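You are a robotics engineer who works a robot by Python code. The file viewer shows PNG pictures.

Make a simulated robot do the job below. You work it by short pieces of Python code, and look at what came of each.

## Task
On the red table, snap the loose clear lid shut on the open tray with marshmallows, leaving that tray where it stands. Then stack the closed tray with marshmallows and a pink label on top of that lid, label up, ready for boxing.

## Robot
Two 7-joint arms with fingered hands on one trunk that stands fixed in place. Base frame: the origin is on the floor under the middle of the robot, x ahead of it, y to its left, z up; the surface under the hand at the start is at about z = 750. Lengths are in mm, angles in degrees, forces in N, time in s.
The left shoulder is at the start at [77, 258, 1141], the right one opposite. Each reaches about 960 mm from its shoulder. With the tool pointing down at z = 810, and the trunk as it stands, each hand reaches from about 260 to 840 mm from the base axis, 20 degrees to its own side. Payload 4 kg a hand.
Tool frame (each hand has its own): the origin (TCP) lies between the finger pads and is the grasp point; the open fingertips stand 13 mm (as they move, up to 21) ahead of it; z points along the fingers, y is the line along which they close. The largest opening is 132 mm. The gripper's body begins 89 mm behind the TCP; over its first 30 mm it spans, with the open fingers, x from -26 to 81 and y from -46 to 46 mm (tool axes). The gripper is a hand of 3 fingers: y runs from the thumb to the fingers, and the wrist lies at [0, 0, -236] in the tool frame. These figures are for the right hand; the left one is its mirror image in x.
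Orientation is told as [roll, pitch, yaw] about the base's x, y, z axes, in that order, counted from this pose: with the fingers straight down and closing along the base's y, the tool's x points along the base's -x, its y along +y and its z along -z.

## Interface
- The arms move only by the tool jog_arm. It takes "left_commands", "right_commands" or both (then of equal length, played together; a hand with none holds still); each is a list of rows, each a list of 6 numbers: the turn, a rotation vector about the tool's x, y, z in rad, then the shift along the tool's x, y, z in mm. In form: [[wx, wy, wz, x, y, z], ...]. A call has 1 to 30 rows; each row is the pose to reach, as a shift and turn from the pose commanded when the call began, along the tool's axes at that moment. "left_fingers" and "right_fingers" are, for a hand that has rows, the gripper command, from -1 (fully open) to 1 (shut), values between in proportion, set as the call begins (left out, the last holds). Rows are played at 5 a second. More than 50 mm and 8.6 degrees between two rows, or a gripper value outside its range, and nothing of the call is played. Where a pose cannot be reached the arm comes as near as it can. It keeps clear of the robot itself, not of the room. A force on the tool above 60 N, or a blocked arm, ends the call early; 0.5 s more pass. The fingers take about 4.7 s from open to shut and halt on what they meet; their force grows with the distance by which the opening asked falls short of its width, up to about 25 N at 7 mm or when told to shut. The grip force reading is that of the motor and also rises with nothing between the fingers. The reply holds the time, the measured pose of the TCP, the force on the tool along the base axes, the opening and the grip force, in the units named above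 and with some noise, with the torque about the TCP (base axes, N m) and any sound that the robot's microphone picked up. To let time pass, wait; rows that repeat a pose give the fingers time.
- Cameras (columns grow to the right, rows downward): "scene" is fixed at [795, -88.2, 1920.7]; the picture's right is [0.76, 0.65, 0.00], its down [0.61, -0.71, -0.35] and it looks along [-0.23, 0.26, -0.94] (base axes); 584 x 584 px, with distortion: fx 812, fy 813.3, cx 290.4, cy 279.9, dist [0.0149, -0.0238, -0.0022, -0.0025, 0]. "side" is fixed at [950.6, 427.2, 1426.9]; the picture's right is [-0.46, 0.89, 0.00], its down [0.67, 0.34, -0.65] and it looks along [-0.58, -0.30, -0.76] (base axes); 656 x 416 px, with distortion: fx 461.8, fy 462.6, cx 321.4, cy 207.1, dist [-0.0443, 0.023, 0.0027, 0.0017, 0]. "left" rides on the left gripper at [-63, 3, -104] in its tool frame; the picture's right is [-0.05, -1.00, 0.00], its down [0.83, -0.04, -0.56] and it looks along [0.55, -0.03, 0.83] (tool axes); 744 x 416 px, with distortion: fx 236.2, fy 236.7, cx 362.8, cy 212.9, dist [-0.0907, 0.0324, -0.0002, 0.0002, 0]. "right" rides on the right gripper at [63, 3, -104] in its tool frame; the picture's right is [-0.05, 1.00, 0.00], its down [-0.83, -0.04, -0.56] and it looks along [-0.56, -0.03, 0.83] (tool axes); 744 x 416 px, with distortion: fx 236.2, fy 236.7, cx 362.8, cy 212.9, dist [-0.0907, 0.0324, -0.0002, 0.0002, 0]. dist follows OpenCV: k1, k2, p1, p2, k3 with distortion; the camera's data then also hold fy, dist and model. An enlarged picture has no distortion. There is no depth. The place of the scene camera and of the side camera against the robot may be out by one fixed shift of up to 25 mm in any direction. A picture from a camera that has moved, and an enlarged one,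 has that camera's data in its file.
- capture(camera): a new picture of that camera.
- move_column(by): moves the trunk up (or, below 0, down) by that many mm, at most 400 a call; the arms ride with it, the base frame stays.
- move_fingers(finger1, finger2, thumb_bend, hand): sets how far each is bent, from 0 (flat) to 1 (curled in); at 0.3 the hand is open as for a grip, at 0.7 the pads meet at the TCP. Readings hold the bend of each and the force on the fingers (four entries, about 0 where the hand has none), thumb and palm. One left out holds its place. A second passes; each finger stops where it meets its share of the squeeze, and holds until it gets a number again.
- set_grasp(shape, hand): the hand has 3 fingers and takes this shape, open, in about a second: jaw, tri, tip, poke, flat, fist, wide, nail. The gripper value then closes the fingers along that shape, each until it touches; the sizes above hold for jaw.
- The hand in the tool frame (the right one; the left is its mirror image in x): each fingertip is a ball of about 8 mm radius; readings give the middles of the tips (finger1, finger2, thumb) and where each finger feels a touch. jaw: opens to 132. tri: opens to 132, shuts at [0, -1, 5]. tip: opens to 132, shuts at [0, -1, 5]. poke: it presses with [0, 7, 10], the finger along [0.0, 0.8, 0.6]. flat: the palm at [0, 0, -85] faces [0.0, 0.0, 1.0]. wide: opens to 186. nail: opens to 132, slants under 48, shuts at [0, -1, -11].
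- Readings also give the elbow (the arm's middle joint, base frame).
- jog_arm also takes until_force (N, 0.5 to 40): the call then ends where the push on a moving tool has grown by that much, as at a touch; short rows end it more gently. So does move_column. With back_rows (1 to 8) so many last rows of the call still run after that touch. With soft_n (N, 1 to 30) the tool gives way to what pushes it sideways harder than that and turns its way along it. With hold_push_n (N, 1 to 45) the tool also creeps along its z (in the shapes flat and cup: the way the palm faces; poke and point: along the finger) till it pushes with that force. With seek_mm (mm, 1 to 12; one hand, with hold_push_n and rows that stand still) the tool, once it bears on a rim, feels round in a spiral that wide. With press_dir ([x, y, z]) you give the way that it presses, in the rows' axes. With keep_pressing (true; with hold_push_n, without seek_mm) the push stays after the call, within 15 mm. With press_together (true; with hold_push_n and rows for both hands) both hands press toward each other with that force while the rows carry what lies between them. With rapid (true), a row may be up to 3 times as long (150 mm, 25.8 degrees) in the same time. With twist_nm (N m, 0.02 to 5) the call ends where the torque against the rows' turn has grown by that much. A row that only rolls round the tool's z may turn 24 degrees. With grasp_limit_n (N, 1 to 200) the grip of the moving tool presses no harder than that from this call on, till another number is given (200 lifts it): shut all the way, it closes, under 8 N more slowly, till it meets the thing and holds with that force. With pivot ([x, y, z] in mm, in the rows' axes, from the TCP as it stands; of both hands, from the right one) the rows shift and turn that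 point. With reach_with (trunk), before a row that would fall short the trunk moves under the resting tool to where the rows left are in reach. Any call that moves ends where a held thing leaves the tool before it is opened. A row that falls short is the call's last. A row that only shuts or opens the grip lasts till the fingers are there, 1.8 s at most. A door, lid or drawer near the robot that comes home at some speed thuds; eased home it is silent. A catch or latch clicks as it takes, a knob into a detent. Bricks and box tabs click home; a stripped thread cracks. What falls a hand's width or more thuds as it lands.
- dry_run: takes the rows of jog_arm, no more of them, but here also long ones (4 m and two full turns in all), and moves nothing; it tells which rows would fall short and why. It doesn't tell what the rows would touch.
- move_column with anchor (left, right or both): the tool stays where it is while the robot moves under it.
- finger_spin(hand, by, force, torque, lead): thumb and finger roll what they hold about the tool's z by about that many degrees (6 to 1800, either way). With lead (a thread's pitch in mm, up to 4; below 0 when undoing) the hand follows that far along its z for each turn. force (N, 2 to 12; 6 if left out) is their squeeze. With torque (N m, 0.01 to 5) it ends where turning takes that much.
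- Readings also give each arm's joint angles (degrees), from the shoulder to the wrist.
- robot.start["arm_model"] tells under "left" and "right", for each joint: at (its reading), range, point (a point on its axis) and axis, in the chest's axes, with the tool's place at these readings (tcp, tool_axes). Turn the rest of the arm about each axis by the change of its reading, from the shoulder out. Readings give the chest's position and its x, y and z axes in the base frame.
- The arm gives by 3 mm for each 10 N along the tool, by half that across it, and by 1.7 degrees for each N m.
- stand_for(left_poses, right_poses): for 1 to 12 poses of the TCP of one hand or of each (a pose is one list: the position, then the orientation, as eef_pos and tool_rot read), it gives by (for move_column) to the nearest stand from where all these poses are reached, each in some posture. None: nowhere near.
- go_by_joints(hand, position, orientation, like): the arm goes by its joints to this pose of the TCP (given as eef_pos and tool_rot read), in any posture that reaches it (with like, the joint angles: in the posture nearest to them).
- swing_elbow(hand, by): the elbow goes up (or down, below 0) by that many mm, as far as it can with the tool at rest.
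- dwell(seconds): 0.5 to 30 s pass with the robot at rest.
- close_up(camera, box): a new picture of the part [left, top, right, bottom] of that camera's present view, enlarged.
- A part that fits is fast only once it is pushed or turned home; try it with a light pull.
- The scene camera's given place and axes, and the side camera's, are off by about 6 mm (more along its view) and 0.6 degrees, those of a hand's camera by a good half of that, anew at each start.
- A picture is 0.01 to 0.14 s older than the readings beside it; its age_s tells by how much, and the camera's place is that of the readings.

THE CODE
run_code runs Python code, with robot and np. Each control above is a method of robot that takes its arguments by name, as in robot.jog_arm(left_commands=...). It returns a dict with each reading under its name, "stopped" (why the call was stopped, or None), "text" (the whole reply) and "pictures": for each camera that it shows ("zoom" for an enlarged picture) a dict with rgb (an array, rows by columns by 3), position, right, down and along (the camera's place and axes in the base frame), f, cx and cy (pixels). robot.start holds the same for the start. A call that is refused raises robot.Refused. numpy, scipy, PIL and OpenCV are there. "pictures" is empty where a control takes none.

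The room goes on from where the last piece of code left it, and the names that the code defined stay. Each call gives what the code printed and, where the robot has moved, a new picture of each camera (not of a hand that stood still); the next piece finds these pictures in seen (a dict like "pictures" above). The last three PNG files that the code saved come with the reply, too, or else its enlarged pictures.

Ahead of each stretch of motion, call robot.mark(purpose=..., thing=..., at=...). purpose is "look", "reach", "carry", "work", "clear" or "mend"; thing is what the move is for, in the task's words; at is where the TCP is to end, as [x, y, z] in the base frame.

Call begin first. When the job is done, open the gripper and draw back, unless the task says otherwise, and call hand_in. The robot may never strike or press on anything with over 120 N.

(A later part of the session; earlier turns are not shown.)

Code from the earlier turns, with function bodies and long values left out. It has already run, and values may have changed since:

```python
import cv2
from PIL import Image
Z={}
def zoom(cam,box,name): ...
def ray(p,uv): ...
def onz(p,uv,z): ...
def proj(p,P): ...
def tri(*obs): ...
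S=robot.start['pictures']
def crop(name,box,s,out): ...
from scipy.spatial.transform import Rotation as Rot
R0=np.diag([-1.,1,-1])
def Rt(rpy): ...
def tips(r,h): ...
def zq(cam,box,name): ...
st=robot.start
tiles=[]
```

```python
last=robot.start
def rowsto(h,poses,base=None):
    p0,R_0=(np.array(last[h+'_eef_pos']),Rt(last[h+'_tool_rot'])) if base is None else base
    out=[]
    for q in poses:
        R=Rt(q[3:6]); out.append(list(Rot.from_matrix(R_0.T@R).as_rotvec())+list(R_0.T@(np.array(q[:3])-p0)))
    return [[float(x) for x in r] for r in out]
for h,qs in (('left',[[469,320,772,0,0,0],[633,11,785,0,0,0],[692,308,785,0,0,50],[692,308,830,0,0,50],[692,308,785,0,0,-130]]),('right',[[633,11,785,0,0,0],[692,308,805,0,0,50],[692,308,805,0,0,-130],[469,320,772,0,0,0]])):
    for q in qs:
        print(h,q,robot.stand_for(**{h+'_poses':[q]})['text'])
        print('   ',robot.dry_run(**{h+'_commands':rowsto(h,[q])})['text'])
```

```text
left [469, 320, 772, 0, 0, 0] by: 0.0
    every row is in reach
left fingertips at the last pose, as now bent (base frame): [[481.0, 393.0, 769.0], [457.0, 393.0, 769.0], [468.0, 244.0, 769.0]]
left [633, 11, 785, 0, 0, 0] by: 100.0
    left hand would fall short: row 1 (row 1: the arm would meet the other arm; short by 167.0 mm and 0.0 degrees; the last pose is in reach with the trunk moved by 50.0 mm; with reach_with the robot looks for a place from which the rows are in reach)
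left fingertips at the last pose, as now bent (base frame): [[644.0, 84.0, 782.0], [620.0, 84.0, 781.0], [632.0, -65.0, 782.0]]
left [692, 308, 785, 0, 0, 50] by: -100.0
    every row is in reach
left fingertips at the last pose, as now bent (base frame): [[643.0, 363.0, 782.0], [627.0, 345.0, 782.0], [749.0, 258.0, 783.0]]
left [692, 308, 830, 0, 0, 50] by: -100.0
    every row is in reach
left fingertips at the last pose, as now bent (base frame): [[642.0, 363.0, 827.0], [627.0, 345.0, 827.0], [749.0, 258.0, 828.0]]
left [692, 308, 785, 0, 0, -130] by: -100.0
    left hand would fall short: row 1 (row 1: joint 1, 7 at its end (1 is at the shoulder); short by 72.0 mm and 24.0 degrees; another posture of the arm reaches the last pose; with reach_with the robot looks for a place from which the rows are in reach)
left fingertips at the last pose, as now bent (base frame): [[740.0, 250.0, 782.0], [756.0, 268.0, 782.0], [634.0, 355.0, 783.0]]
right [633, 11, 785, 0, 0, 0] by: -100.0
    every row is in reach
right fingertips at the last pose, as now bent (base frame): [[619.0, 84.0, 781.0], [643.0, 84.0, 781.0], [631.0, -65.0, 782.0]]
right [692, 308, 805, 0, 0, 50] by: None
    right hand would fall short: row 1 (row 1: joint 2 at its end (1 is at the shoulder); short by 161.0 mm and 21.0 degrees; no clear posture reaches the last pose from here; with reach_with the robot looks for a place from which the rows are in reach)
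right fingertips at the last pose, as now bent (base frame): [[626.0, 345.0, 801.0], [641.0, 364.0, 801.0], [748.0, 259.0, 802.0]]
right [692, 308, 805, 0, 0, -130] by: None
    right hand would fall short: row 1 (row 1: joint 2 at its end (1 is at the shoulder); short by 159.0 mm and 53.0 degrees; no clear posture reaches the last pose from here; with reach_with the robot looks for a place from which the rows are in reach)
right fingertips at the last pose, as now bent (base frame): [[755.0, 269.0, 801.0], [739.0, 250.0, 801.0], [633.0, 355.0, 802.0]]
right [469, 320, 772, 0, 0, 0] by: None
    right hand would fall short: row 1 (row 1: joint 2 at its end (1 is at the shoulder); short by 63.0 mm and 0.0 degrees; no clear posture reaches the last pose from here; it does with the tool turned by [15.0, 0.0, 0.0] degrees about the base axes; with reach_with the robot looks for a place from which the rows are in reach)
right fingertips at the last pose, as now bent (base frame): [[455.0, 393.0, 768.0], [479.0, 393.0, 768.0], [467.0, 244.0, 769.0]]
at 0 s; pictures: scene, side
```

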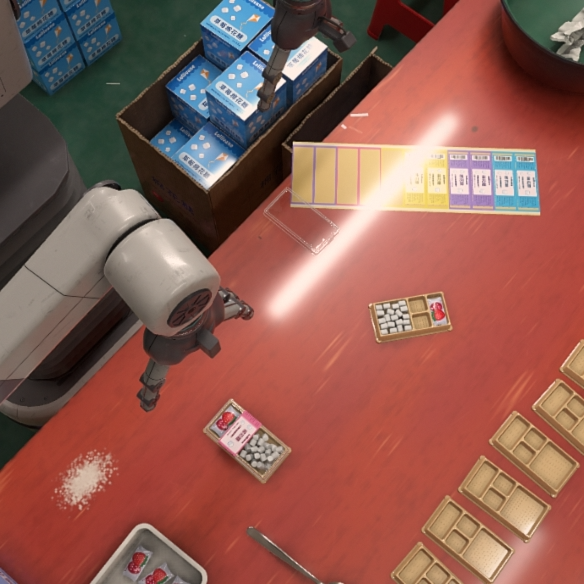

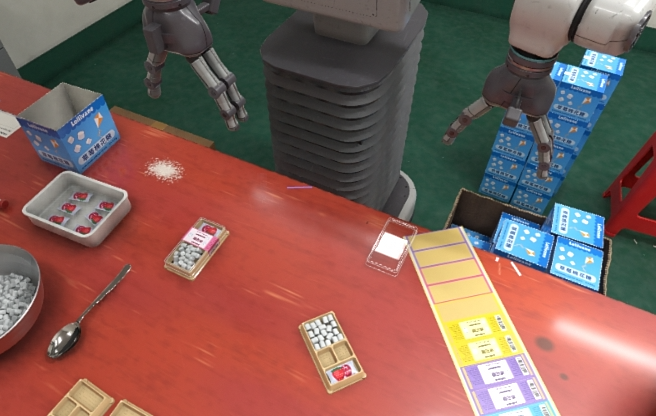

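```python
print(robot.dry_run(left_commands=rowsto('left',[[692,308,830,0,0,50],[633,11,830,0,0,0],[633,11,780,0,0,0]]),right_commands=rowsto('right',[[520,-260,1030,0,0,0]]*3))['text'])
from scipy.optimize import least_squares
from scipy.ndimage import map_coordinates, gaussian_filter
def adj(p,c):
    q=dict(p); R=Rot.from_rotvec(np.radians(c[3:6])).as_matrix()
    q['position']=np.array(p['position'])+c[:3]
    for k in ('right','down','along'): q[k]=R@np.array(p[k])
    return q
camof=lambda n:{'sc':0,'scene':0,'sd':1,'side':1,'l':2,'r':3}[n.split('_')[0]]
# (height above table or None, observations)
PT=[(0,[('l_lid',(298,251)),('sc_lid',(236,216.3)),('sd_lid',(381.7,154.3))]),
(0,[('l_lid',(545,274)),('sc_lid',(58,395)),('sd_lid',(197,81.5))]),
('f',[('sc_closed',(59,236)),('r_closed',(279,71))]),
('f',[('sc_closed',(203,73)),('r_closed',(441,57)),('sd_closed',(489,130))]),
('f',[('sc_closed',(521,346)),('r_closed',(455,352)),('sd_closed',(307,364))]),
('f',[('sc_closed',(379,515)),('sd_closed',(175,304))]),
('f',[('sc_open',(62,237)),('sd_open',(329,48))]),
('f',[('sc_open',(525,369)),('sd_open',(316,388))]),
('f',[('sc_open',(108,440)),('sd_open',(190,107))]),
]
KN=[(tips(st,'left')[2],[('scene_left_tips',(91,456)),('side_left_tips',(99,109))]),
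(tips(st,'left')[0],[('side_left_tips',(543,268))]),
(tips(st,'right')[2],[('scene_right_tips',(73,472)),('side_right_tips',(143,113))]),
(tips(st,'right')[1],[('side_right_tips',(526,278)),('scene_right_tips',(474,102))]),
(tips(st,'right')[0],[('side_right_tips',(573,232))])]
def res(x):
    C=x[:24].reshape(4,6); sh=x[24:27]; zt=x[27]; hf=x[28]; P=x[29:].reshape(-1,2)
    r=[]
    def cam(n):
        i=camof(n); c=C[i].copy()
        if i<2: c[:3]+=sh
        return adj(Z[n],c)
    for (h,ob),xy in zip(PT,P):
        X=np.r_[xy,zt+(hf if h=='f' else h)]
        for n,uv in ob: r+=list((proj(cam(n),X)[0]-uv)/1.5)
    for X,ob in KN:
        for n,uv in ob: r+=list((proj(cam(n),X)[0]-uv)/4)
    r+=list(C[:2,:3].ravel()/4)+list(C[:2,3:].ravel()/.4)+list(C[2:,:3].ravel()/2)+list(C[2:,3:].ravel()/.25)+list(sh/12)+[(zt-750)/4,(hf-4)/1.5]
    return np.array(r)
x0=np.r_[np.zeros(27),750,4,np.array([onz(Z[o[0][0]],o[0][1],752)[:2] for h,o in PT]).ravel()]
sol=least_squares(res,x0); x=sol.x
print(x[:24].reshape(4,6),x[24:29]);print(x[29:].reshape(-1,2));print(sol.fun)
CAL={'scene':x[:6]+np.r_[x[24:27],0,0,0],'side':x[6:12]+np.r_[x[24:27],0,0,0]}
```

```text
every row is in reach
left fingertips at the last pose, as now bent (base frame): [[644.0, 84.0, 777.0], [620.0, 84.0, 776.0], [632.0, -65.0, 777.0]]
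right fingertips at the last pose, as now bent (base frame): [[506.0, -187.0, 1026.0], [530.0, -187.0, 1026.0], [518.0, -336.0, 1027.0]]
[[ 0.25 -0.92  0.24 -0.25  0.07  0.37]
 [ 1.23  1.23  0.36 -0.11 -0.15 -0.05]
 [-0.33 -0.18  0.52 -0.05  0.03  0.06]
 [ 0.19 -0.7   1.12 -0.06 -0.07 -0.16]] [ 13.3    2.86   5.35 750.68   3.91]
[[438.83 328.37]
 [437.54 257.12]
 [581.6  -19.07]
 [580.34  36.46]
 [690.06  38.56]
 [691.08 -17.05]
 [640.28 283.62]
 [752.86 334.32]
 [684.   248.99]]
[-0.21  0.29  0.04  0.39 -0.02  0.24  0.23 -0.23 -0.07 -0.09  0.39 -0.29  0.48 -0.06 -0.51 -0.33 -0.97  0.06  0.79  0.15 -0.22  0.88  0.1  -0.14 -0.44  0.33
  0.25 -0.1   0.27  0.15  0.11 -0.46 -0.04 -0.19 -0.24  0.13 -0.09  0.2   0.25  0.05  0.2  -0.16 -0.28 -0.25 -0.07 -0.71 -0.02 -0.73 -0.42  0.72  0.21 -0.56
 -1.45 -0.39  0.48  0.21 -0.04  0.95  0.7  -0.15  0.06 -0.23  0.06  0.31  0.31  0.09 -0.63  0.17  0.93 -0.29 -0.38 -0.13 -0.16 -0.09  0.26  0.09 -0.35  0.56
 -0.21  0.1   0.25 -0.26 -0.27 -0.63  1.11  0.24  0.45  0.17 -0.06]
at 0 s; pictures: scene, side
```

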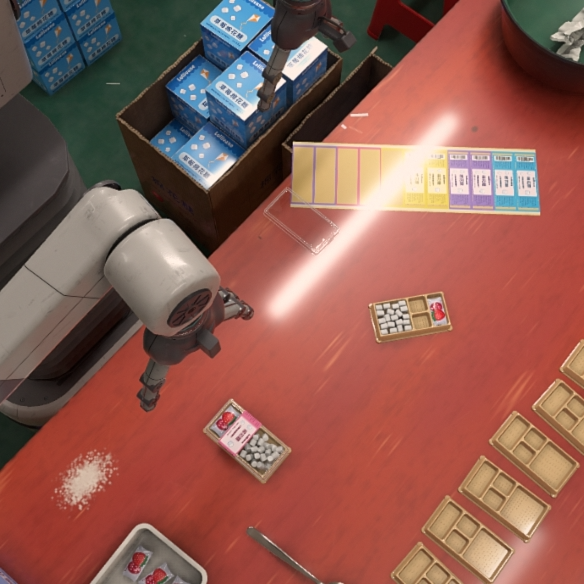

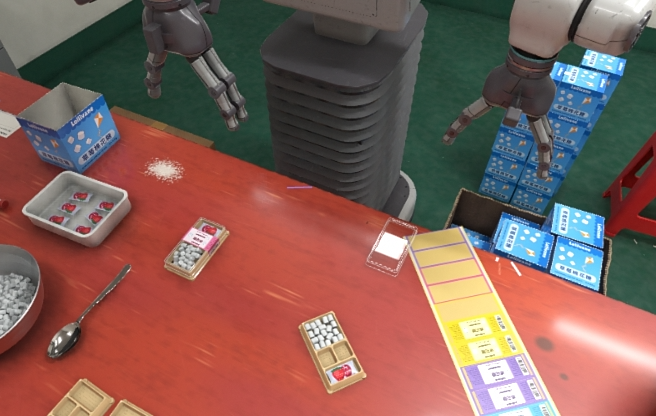

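```python
CAL['left']=x[12:18];CAL['right']=x[18:24]
def C(n): return adj(Z[n],CAL[['scene','side','left','right'][camof(n)]])
def rrect(L,W,r,z,n=24):
    pts=[]
    a,b=L/2-r,W/2-r
    cs=[(a,b),(-a,b),(-a,-b),(a,-b)]
    for i,(cx,cy) in enumerate(cs):
        for t in np.linspace(i*90,i*90+90,5): pts.append((cx+r*np.cos(np.radians(t)),cy+r*np.sin(np.radians(t)),z))
        nx,ny=cs[(i+1)%4]; t=np.radians(i*90+90)
        for s in np.linspace(0,1,n+2)[1:-1]: pts.append((cx+(nx-cx)*s+r*np.cos(t),cy+(ny-cy)*s+r*np.sin(t),z))
    return np.array(pts)
def place(P,pose):
    return np.atleast_2d(P)@Rot.from_euler('xyz',pose[3:6],degrees=True).as_matrix().T+np.array(pose[:3])
def ridge(p,s):
    g=p['rgb'][...,2].astype(float)
    return np.clip(gaussian_filter(g,s)-gaussian_filter(g,s*2.5),-15,15)
def samp(img,uv): return map_coordinates(img,[uv[:,1],uv[:,0]],order=1,cval=0)
def draw(p,curves,s=2,cols=((0,255,0),(0,255,255),(255,255,0),(0,0,255),(255,0,255))):
    im=cv2.resize(p['rgb'],None,fx=s,fy=s,interpolation=cv2.INTER_CUBIC)
    for c,col in zip(curves,cols):
        for u in proj(p,c):
            if np.all(np.abs(u)<5000): cv2.circle(im,(int(round((u[0]+.5)*s-.5)),int(round((u[1]+.5)*s-.5))),1,col,-1)
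    return im
from scipy.optimize import minimize
# lid initial from clicked side lines
print(onz(C('sd_lid'),(170+530/3,40+968/3),751),onz(C('sc_lid'),(60+660/2,85+835/2),751))
print(tri((C('sd_lid'),(170+543/3,40+903/3)),(C('sc_lid'),(60+922/2,85+515/2))),tri((C('sd_lid'),(170+540/3,40+962/3)),(C('sc_lid'),(60+930/2,85+542/2))))
def lidc(v): # x,y,yaw,L,W,h,z,Lt,Wt
    pose=[v[0],v[1],v[6],0,0,v[2]]
    return [place(rrect(v[3],v[4],4,0),pose),place(rrect(v[7],v[8],4,v[5]),pose)]
v=np.array([469.5,320,0,111,57,9.5,751.2,111,57.])
names=['sc_lid','sd_lid']
for s in (3,2,1.2):
    RI=[ridge(Z[n],s) for n in names]; cams=[C(n) for n in names]
    f=lambda v:-sum(samp(I,proj(c,np.vstack(lidc(v)))).mean() for I,c in zip(RI,cams))
    o=minimize(f,v,method='Powell',bounds=[(a-2,a+2) for a in v]) if s==0 else minimize(f,v,method='BFGS',options=dict(eps=.02)); v=o.x; print(v,o.fun)
vl=v
Image.fromarray(draw(C('sc_lid'),lidc(v))).save('a.png');Image.fromarray(draw(C('sd_lid'),lidc(v))).save('b.png');Image.fromarray(draw(C('l_lid'),lidc(v))).save('c.png')
```

```text
[525.28 348.4  751.  ] [525.28 292.2  751.  ]
(array([523.6, 347.6, 760.7]), [0.5, 0.5]) (array([524.6, 348.8, 751.1]), [0.5, 0.5])
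[469.72 319.95   0.13 112.99  58.15  10.31 750.81 109.53  56.17] -19.607902964519944
[469.58 319.93   0.17 112.41  58.21  10.1  750.98 110.18  56.29] -24.21076673890369
[469.62 319.94   0.24 112.35  58.2    9.77 751.36 110.21  56.26] -25.513300863416568
at 0 s; pictures: a.png, b.png, c.png
```

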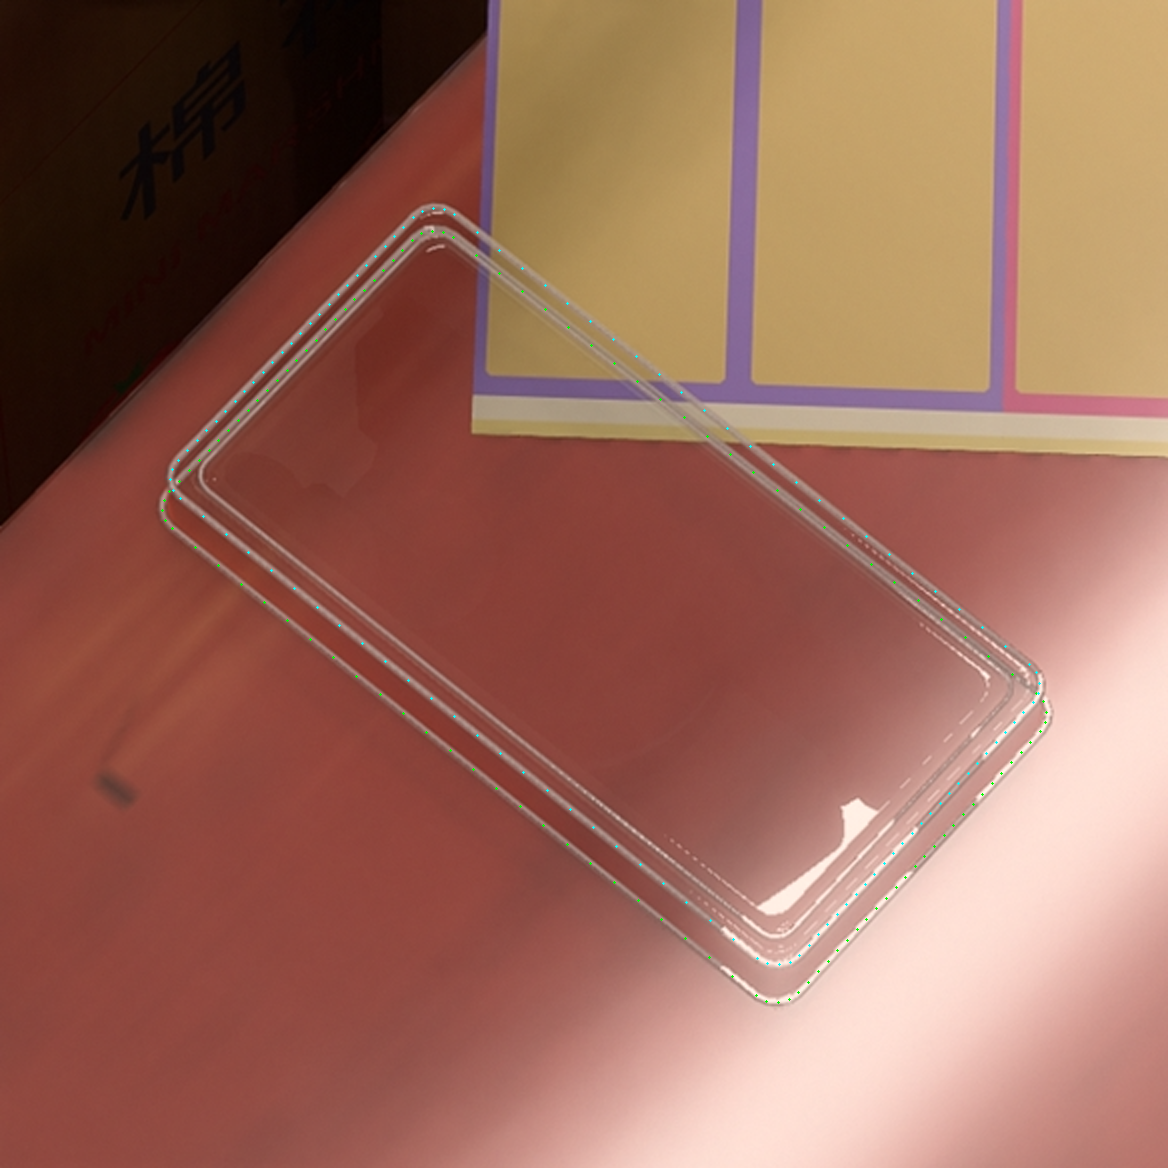

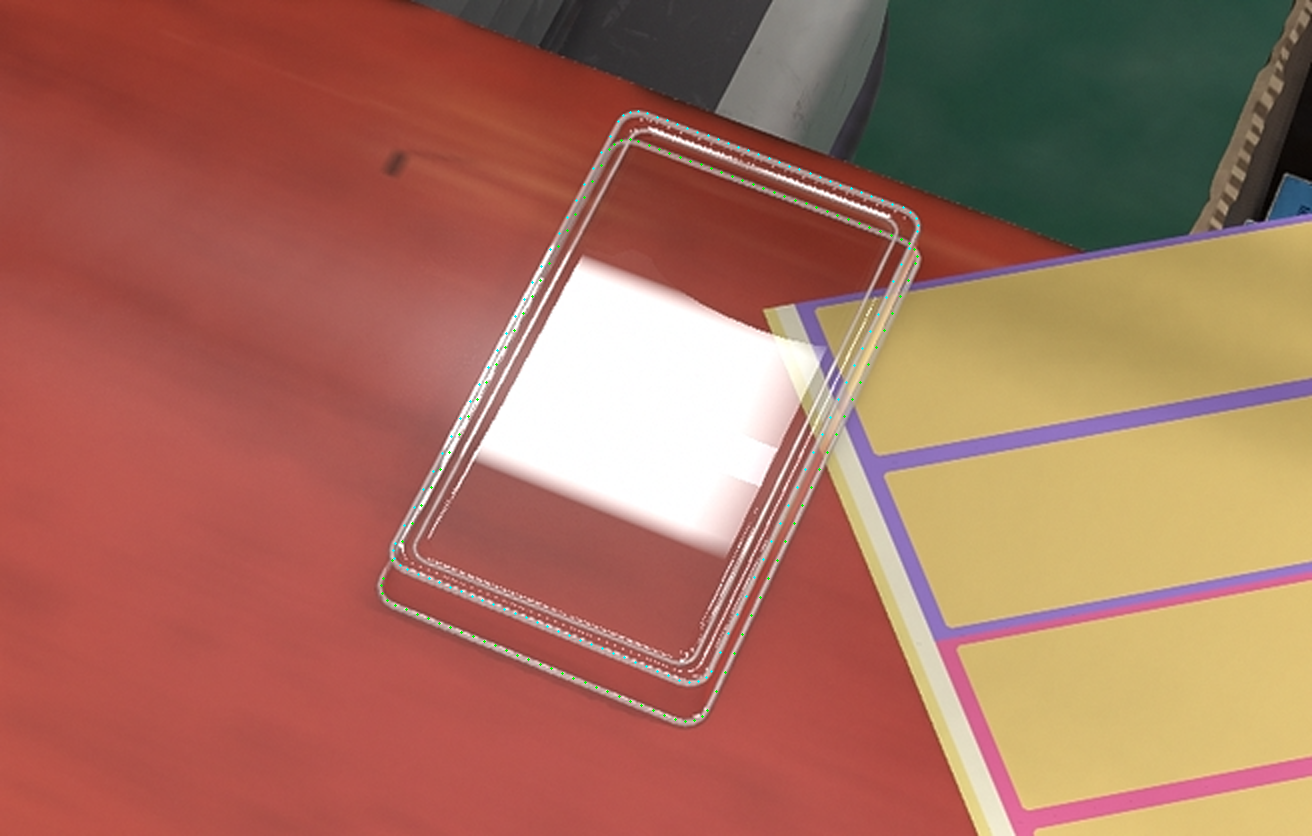

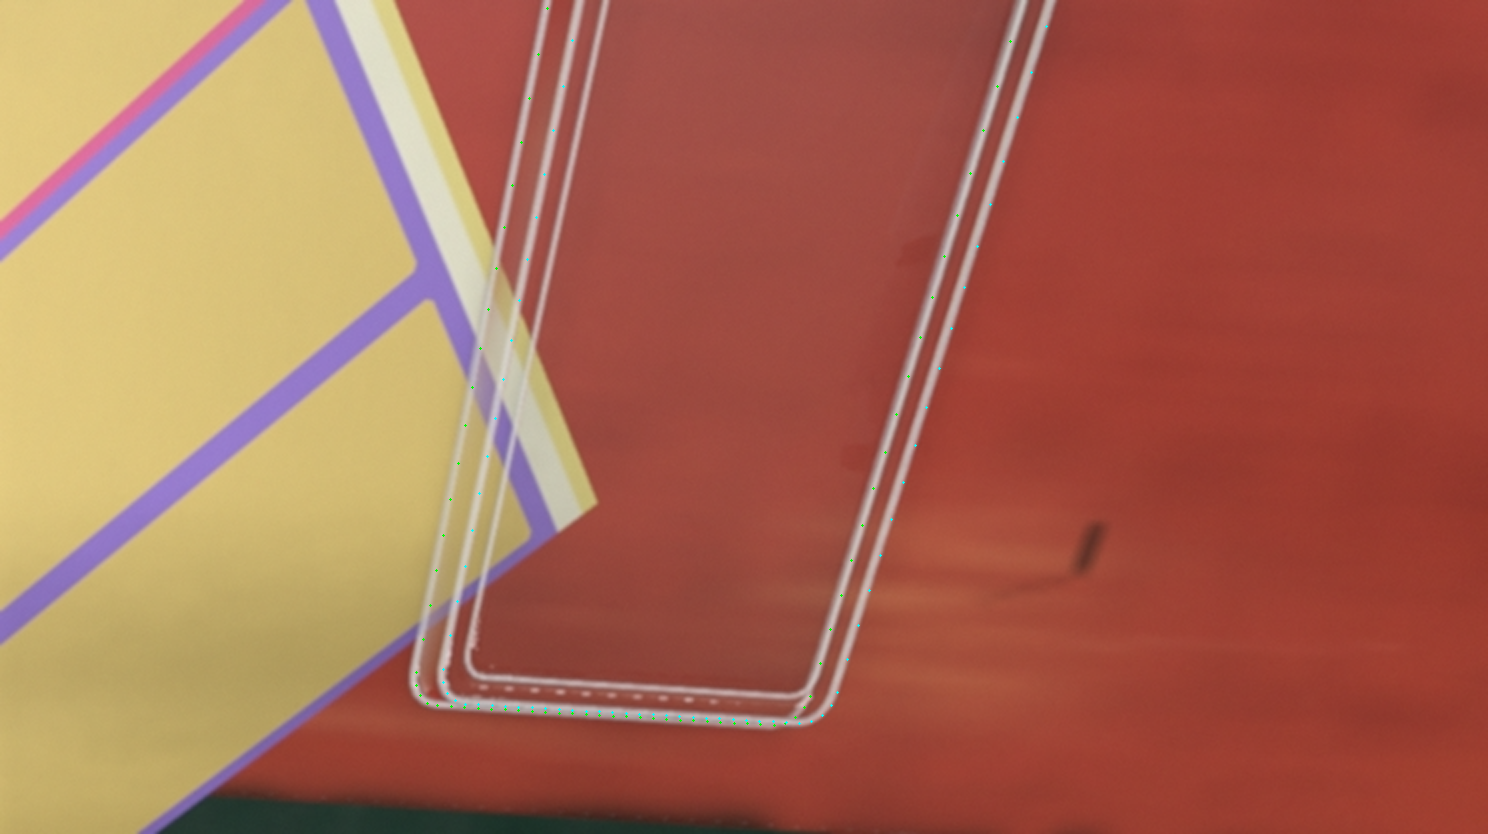

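```python
LB=rrect(112.3,58.2,4,0);LT=rrect(110.2,56.3,4,9.8);LID=np.vstack([LB,LT])
def fitlid(cams,pose,free=(0,1,2,5),scales=(3,2,1.2),M=None):
    M=LID if M is None else M
    pose=np.array(pose,float); free=list(free)
    for s in scales:
        RI=[ridge(c,s) for c in cams]
        def f(w):
            q=pose.copy();q[free]=w
            return -sum(samp(I,proj(c,place(M,q))).mean() for I,c in zip(RI,cams))
        o=minimize(f,pose[free],method='BFGS',options=dict(eps=.02)); pose[free]=o.x
    return pose,o.fun
best=min((fitlid([C('sc_closed'),C('sd_closed')],[635.8,9.7,z,0,0,1.1]) for z in (757,759,761,763,765)),key=lambda a:a[1]);print(best);pc=best[0]
# open tray top outer corners
cor=[((76,220),(328,34)),((481,153),(466,302)),((529,347),(318,369)),((118,418),(191,88))]
TC=np.array([tri((C('sc_open'),a),(C('sd_open'),b))[0] for a,b in cor]);print(TC,TC.mean(0))
print([tri((C('sc_open'),a),(C('sd_open'),b))[1] for a,b in cor])
d=(TC[1]-TC[0]+TC[2]-TC[3])/2;print(np.linalg.norm(d),np.degrees(np.arctan2(d[1],d[0])),np.linalg.norm((TC[0]-TC[3]+TC[1]-TC[2])/2))
po=np.r_[TC.mean(0),0,0,np.degrees(np.arctan2(d[1],d[0]))]
TR=rrect(106,52,2.5,0)
Image.fromarray(draw(C('sc_open'),[place(TR,po)])).save('a.png');Image.fromarray(draw(C('sd_open'),[place(TR,po)])).save('b.png');Image.fromarray(draw(C('sd_closed'),[place(LB,pc),place(LT,pc)])).save('c.png')
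```

```text
(array([635.78,   9.69, 761.81,   0.  ,   0.  ,   1.18]), np.float64(-20.076012140519076))
[[642.6 284.4 770.3]
 [709.6 368.2 768.8]
 [751.2 334.4 768.9]
 [684.1 250.4 770.7]] [696.88 309.35 769.67]
[[0.2, 0.2], [0.1, 0.1], [0.5, 0.5], [0.1, 0.1]]
107.41338370985247 51.369352020881756 53.625320511862675
at 0 s; pictures: a.png, b.png, c.png
```

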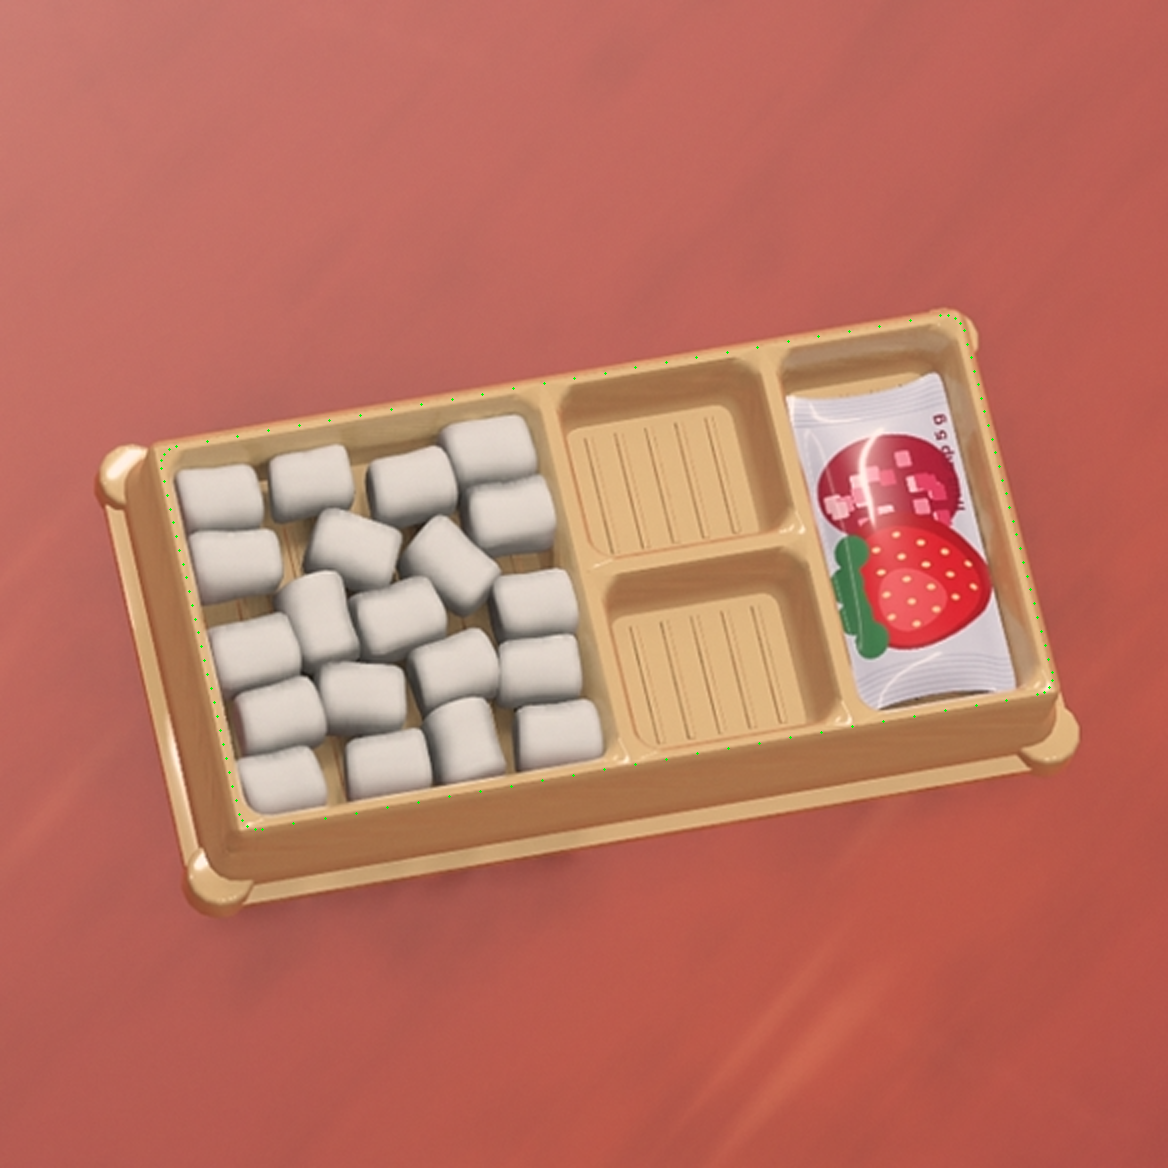

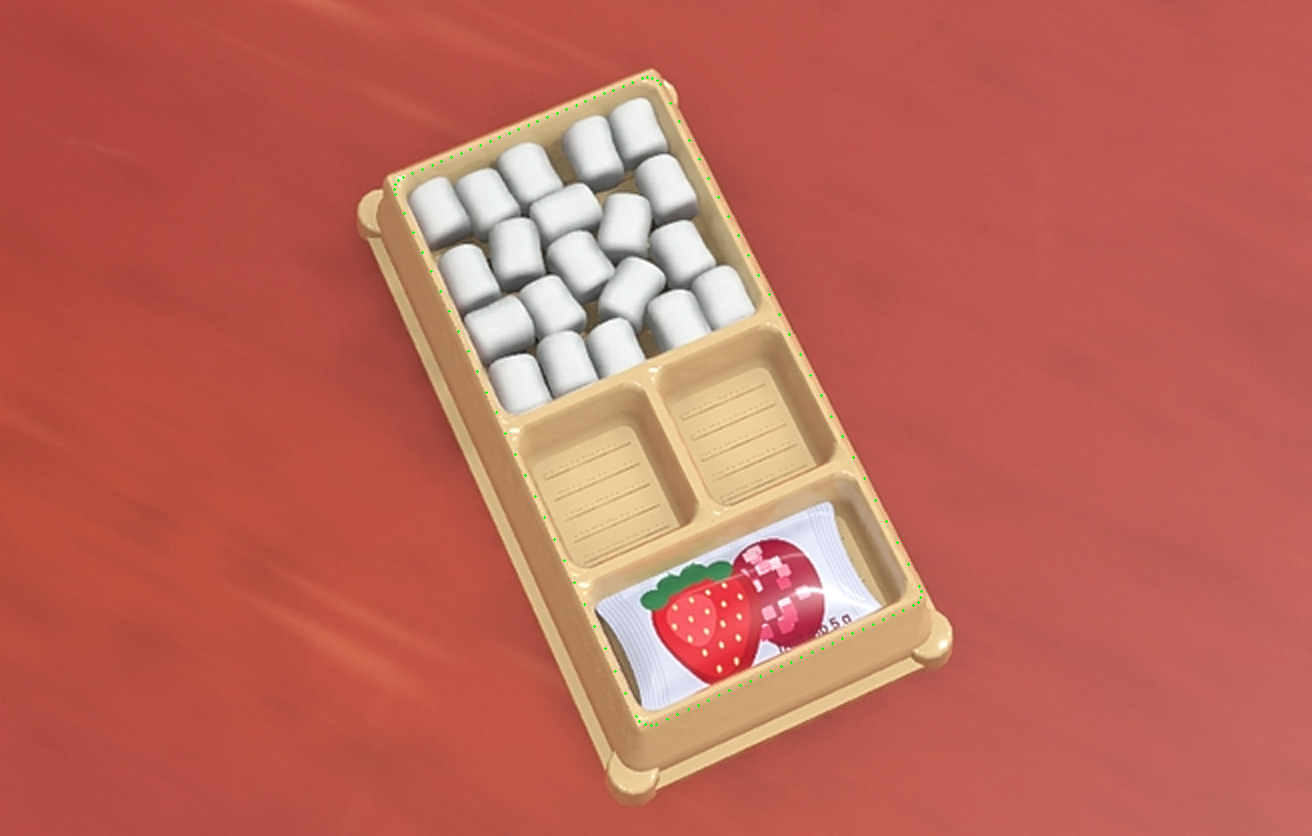

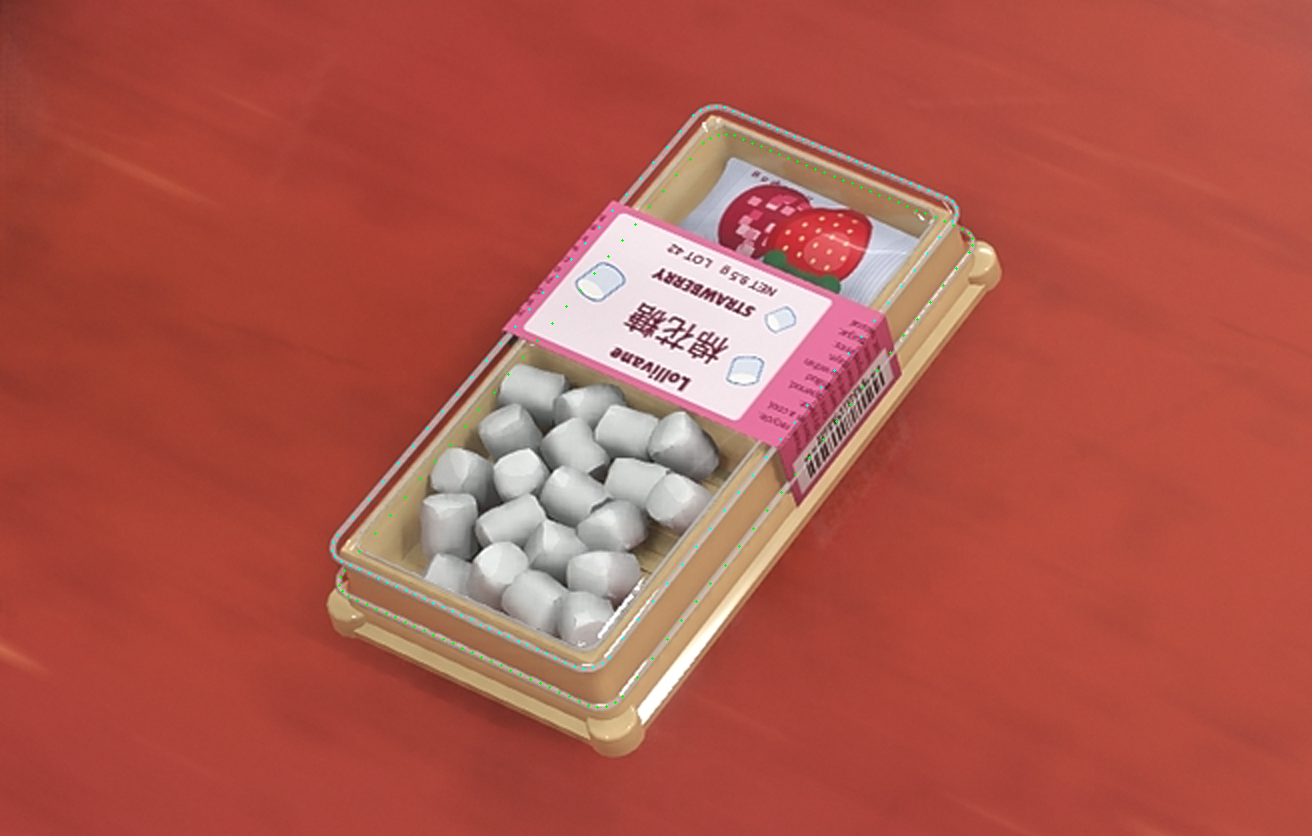

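```python
from scipy.spatial.transform import Slerp
from scipy.interpolate import BSpline
def cur(h='left'): return np.r_[last[h+'_eef_pos'],last[h+'_tool_rot']]
def path(way,h='left',step=40,astep=7,nmin=3,start=None):
    W=np.array([cur(h) if start is None else start]+[list(w) for w in way],float)
    k=min(2,len(W)-1); t=np.r_[[0]*k,np.linspace(0,1,len(W)-k+1),[1]*k]
    D=BSpline(t,W,k)(np.linspace(0,1,400))
    ds=np.maximum(np.linalg.norm(np.diff(D[:,:3],axis=0),axis=1)/step,np.linalg.norm(np.diff(D[:,3:],axis=0),axis=1)/astep)
    s=np.r_[0,np.cumsum(ds+1e-9)]; n=int(max(nmin,np.ceil(s[-1]*1.3)))
    u=np.linspace(0,1,n+1)[1:]; e=.5*u+.5*(3*u**2-2*u**3)
    return np.stack([np.interp(e*s[-1],s,D[:,i]) for i in range(6)],1)
def show(r,h='left'):
    print('stopped:',r['stopped'])
    print('\n'.join(l for l in r['text'].split('\n') if not l.startswith(('right' if h=='left' else 'zzz','chest axes'))))
def go(poses,g=None,**kw):
    global last
    a=dict(left_commands=rowsto('left',poses)); 
    if g is not None: a['left_fingers']=g
    last=robot.jog_arm(**a,**kw); show(last); return last
robot.mark(purpose='reach',thing='loose clear lid',at=[469.6,319.9,772])
go(path([[469.6,319.9,870,0,0,0.2],[469.6,319.9,795,0,0,0.2]]),g=-0.18)
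```

```text
stopped: None
time_s: 2.8
left_eef_pos: [469.4, 318.7, 796.7]
left_tool_rot: [0.0, -0.1, 0.3]
left_force: [-0.2, -0.9, -0.6]
left_torque: [0.0, -0.05, 0.04]
left_grip_width: 77.8
left_grasp_force: 0.0
left_shape: jaw
left_bend: [0.46, 0.46, 0.47]
left_finger forces: [0.1, 0.1, 0.1, 0.1, 0.0, 0.0]
left_fingertips: [[-11.5, 46.2, 6.0], [12.6, 47.1, 6.7], [-0.3, -47.4, 4.2]]
left_joint angles: [-34.2, 128.7, 16.9, 111.7, -74.4, 49.1, -52.5]
left_elbow: [256.4, 518.3, 1273.8]
left joints allow a turn about the tool's z of: [120.0, -230.0]
trunk travel left (down, up): [-180.0, 282.0]
chest position: [42.3, 0.8, 1148.0]
at 3 s; pictures: scene, left, side
```

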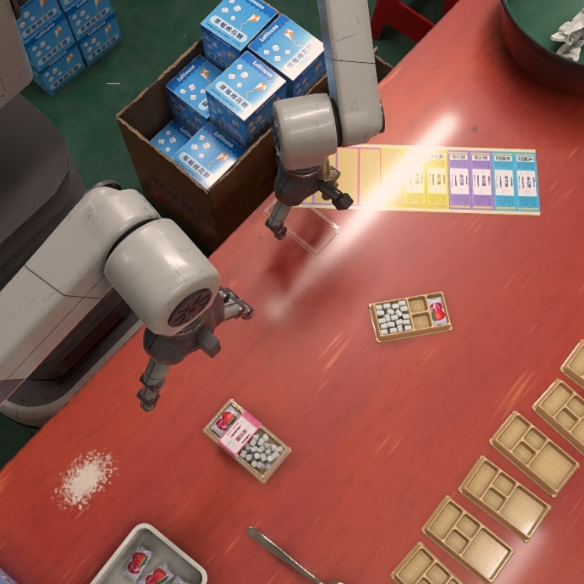

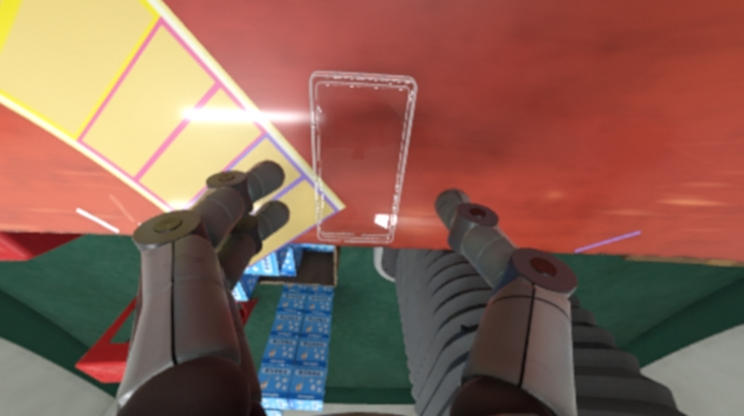

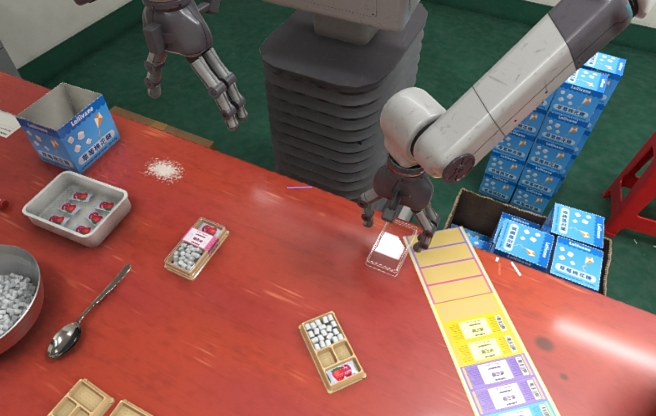

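```python
p=zq('left',[230,55,490,255],'l_pre')
q,fv=fitlid([p],[469.6,319.9,751.3,0,0,0.2],scales=(5,3,2,1.2));print(q,fv)
q2,fv=fitlid([p],q,free=range(6),scales=(2,1.2));print(q2,fv)
im=draw(p,[place(LB,q),place(LT,q)])
for t in tips(last,'left'):
    u=proj(p,t)[0]*2; cv2.circle(im,(int(u[0]),int(u[1])),int(16*p['f']/((t-p['position'])@p['along'])),(0,255,0),1)
Image.fromarray(im).save('a.png')
zq('side',[345,190,455,280],'sd_pre');p=C('sd_pre');im=draw(p,[])
for t in tips(last,'left'):
    u=proj(p,t)[0]*2; cv2.circle(im,(int(u[0]),int(u[1])),int(16*p['f']/((t-p['position'])@p['along'])),(0,255,0),1)
Image.fromarray(im).save('b.png')
r=robot.capture(camera='left');print(r['text'],r.keys())
print(Z['l_pre']['position'],tips(last,'left'))
```

```text
[470.18 320.7  752.82   0.     0.    -0.1 ] -13.51064056919796
[470.14 320.72 752.73   0.64  -0.11  -0.16] -13.52863380165026
taken dict_keys(['stopped', 'text', 'taken', 'pictures'])
[533.  321.5 900. ] [[480.67 364.96 790.72]
 [456.57 365.73 789.98]
 [469.96 271.3  792.5 ]]
at 3 s; pictures: a.png, b.png
```

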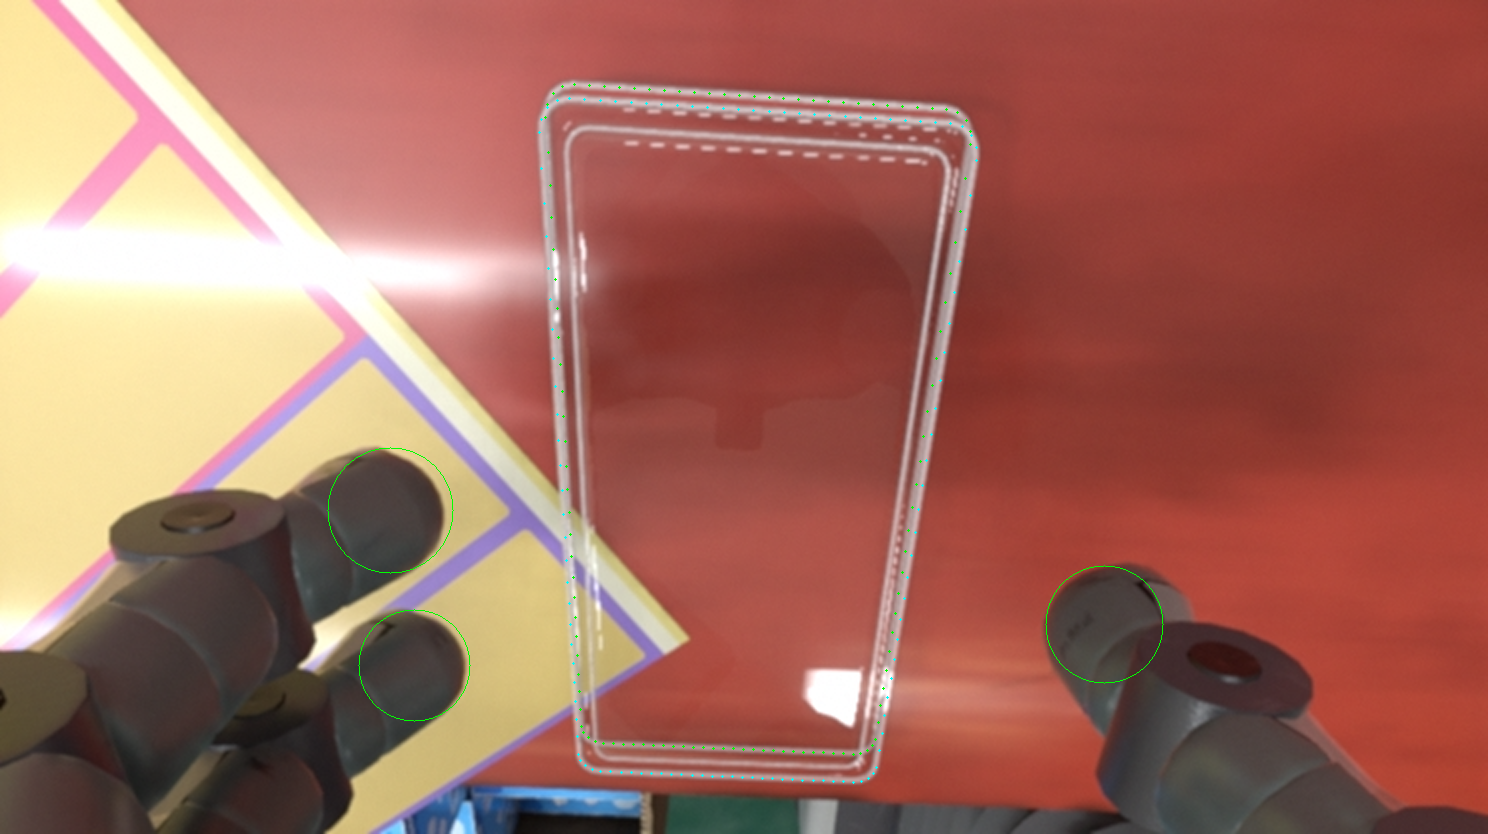

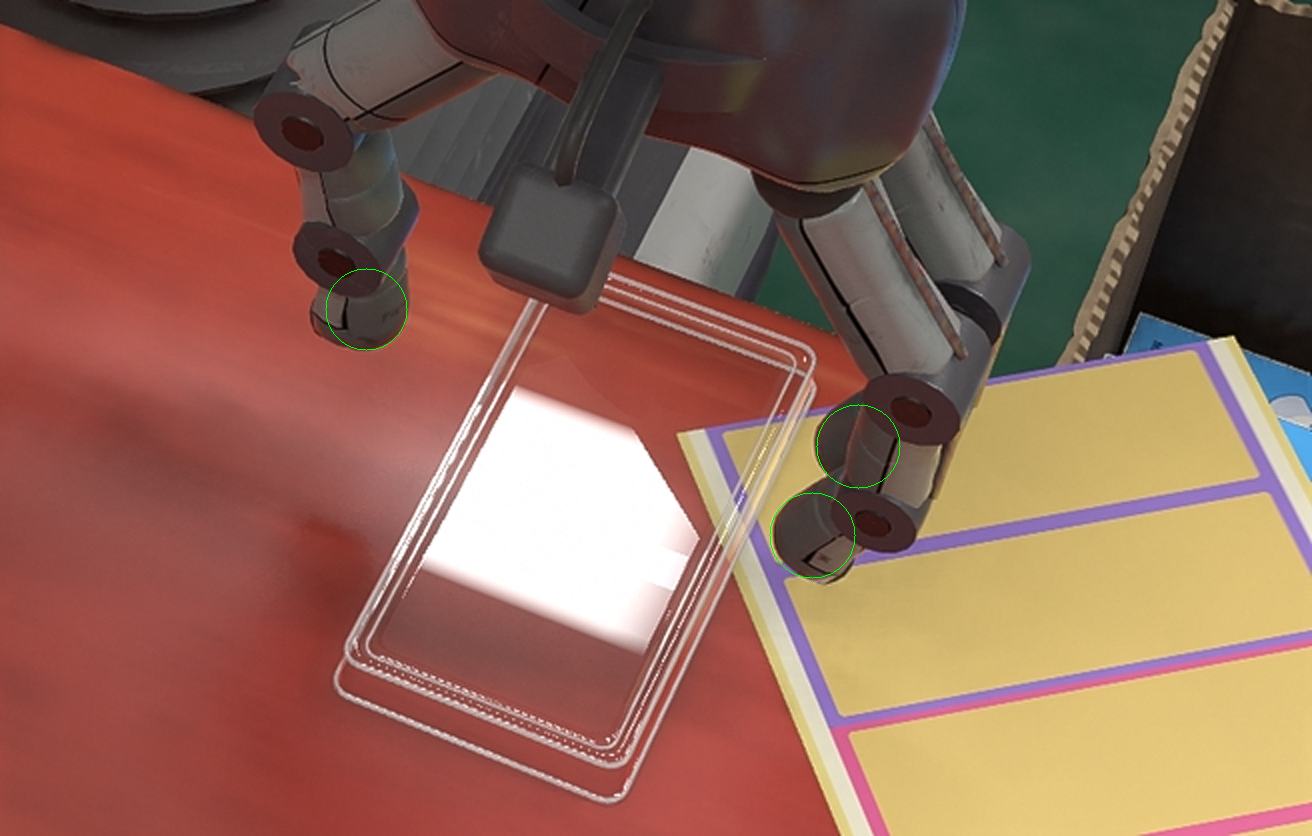

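```python
robot.mark(purpose='reach',thing='loose clear lid',at=[470,320.4,765])
P=[[469.7,319.6,790,.4,0,.2],[470,320.4,783,.8,0,.1],[470,320.4,777,1,0,0],[470,320.4,772,1,0,0],[470,320.4,769,1,0,0]]+[[470,320.4,z,1,0,0] for z in np.arange(767.5,761.5,-0.7)]
go(P,g=-0.06,until_force=2.5)
print(tips(last,'left'))
```

```text
stopped: stopped in row 14 (left hand): the force on the tool changed by as much as was asked; the commanded pose now lies on the row's line, as far along as the tool got
time_s: 6.3
left_eef_pos: [469.8, 320.0, 764.6]
left_tool_rot: [1.0, 0.1, -0.2]
left_force: [-1.0, 0.0, -0.3]
left_torque: [0.0, 0.03, 0.03]
left_grip_width: 70.1
left_grasp_force: 0.0
left_shape: jaw
left_bend: [0.49, 0.49, 0.49]
left_finger forces: [0.2, 0.0, 0.1, 0.0, 0.0, 0.1]
left_fingertips: [[-12.0, 43.4, 5.8], [12.0, 42.7, 5.2], [-0.2, -44.5, 3.7]]
left_joint angles: [-39.6, 131.1, 17.3, 109.5, -76.0, 45.5, -51.2]
left_elbow: [275.8, 507.2, 1263.6]
left joints allow a turn about the tool's z of: [120.0, -230.0]
trunk travel left (down, up): [-180.0, 281.0]
chest position: [42.4, 0.7, 1148.0]
stopped in row 14 (left hand): the force on the tool changed by as much as was asked; the commanded pose now lies on the row's line, as far along as the tool got
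[[481.94 363.45 759.54]
 [457.94 362.83 760.17]
 [469.84 275.57 760.12]]
at 6 s; pictures: scene, left, side
```

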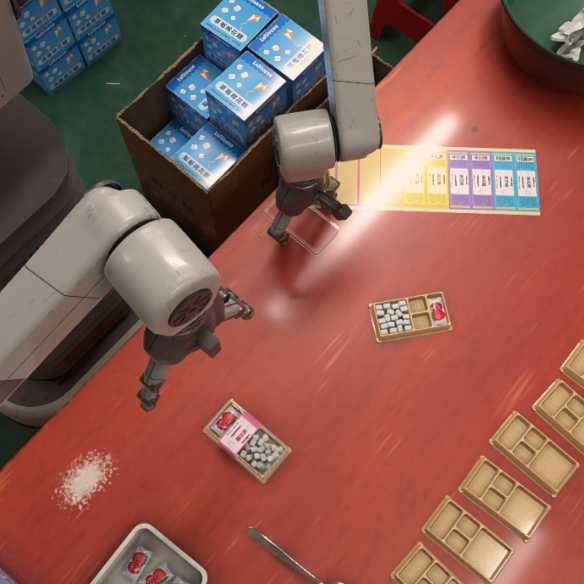

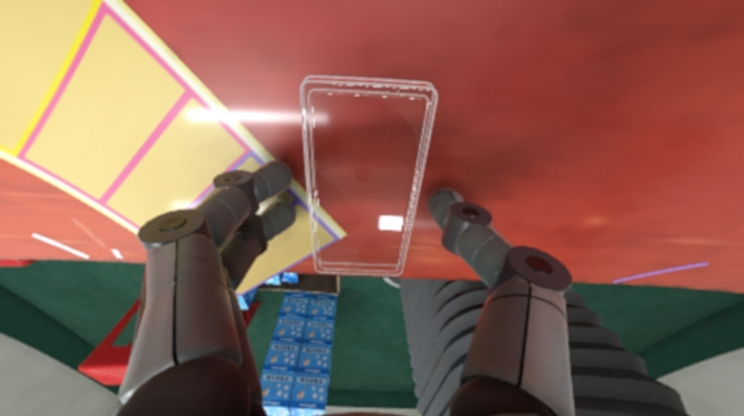

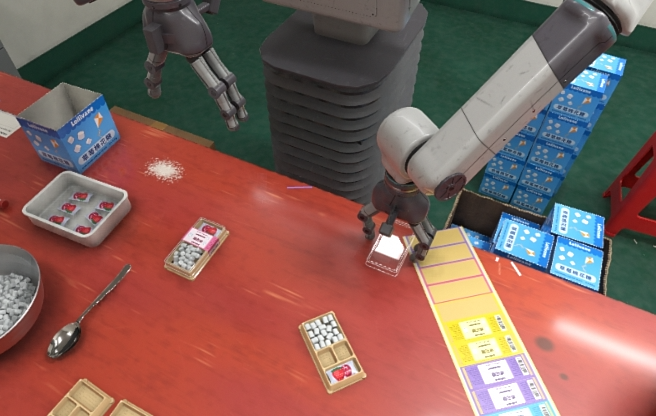

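```python
last=robot.jog_arm(left_commands=[[0,0,0,0,0,0]]*2,left_fingers=1,grasp_limit_n=7);show(last);print(tips(last,'left'))
p=zq('left',[230,55,490,290],'l_g')
q,fv=fitlid([p],[470,320.4,752,0,0,0],scales=(5,3,2));q,fv=fitlid([p],q,free=range(6),scales=(3,2,1.2));print(q,fv)
Image.fromarray(draw(p,[place(LB,q),place(LT,q)])).save('a.png')
```

```text
stopped: None
time_s: 8.0
left_eef_pos: [469.8, 320.0, 764.7]
left_tool_rot: [1.0, 0.0, -0.2]
left_force: [0.4, 0.4, -0.3]
left_mean force: [-0.29, -0.12, 0.4]
left_torque: [0.0, -0.01, -0.03]
left_grip_width: 52.5
left_grasp_force: 7.6
left_shape: jaw
left_bend: [0.54, 0.54, 0.54]
left_finger forces: [3.2, 3.1, 0.0, 0.0, 6.6, 0.1]
left_fingertips: [[-11.1, 33.4, 5.1], [11.9, 33.9, 5.4], [0.3, -35.0, 3.5]]
left_touch: [[-12.9, 28.4, 5.4], [12.0, 28.0, 4.6], [-0.5, -29.3, 4.1]]
left_joint angles: [-39.6, 131.1, 17.3, 109.5, -76.0, 45.5, -51.2]
left_elbow: [275.8, 507.2, 1263.6]
left joints allow a turn about the tool's z of: [120.0, -230.0]
trunk travel left (down, up): [-180.0, 281.0]
chest position: [42.3, 0.7, 1148.0]
[[481.02 353.44 760.18]
 [458.02 354.03 759.89]
 [469.38 285.07 760.59]]
[470.1  321.44 752.18   0.94   0.12  -0.16] -12.437936755764175
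at 8 s; pictures: scene, left, side, a.png
```

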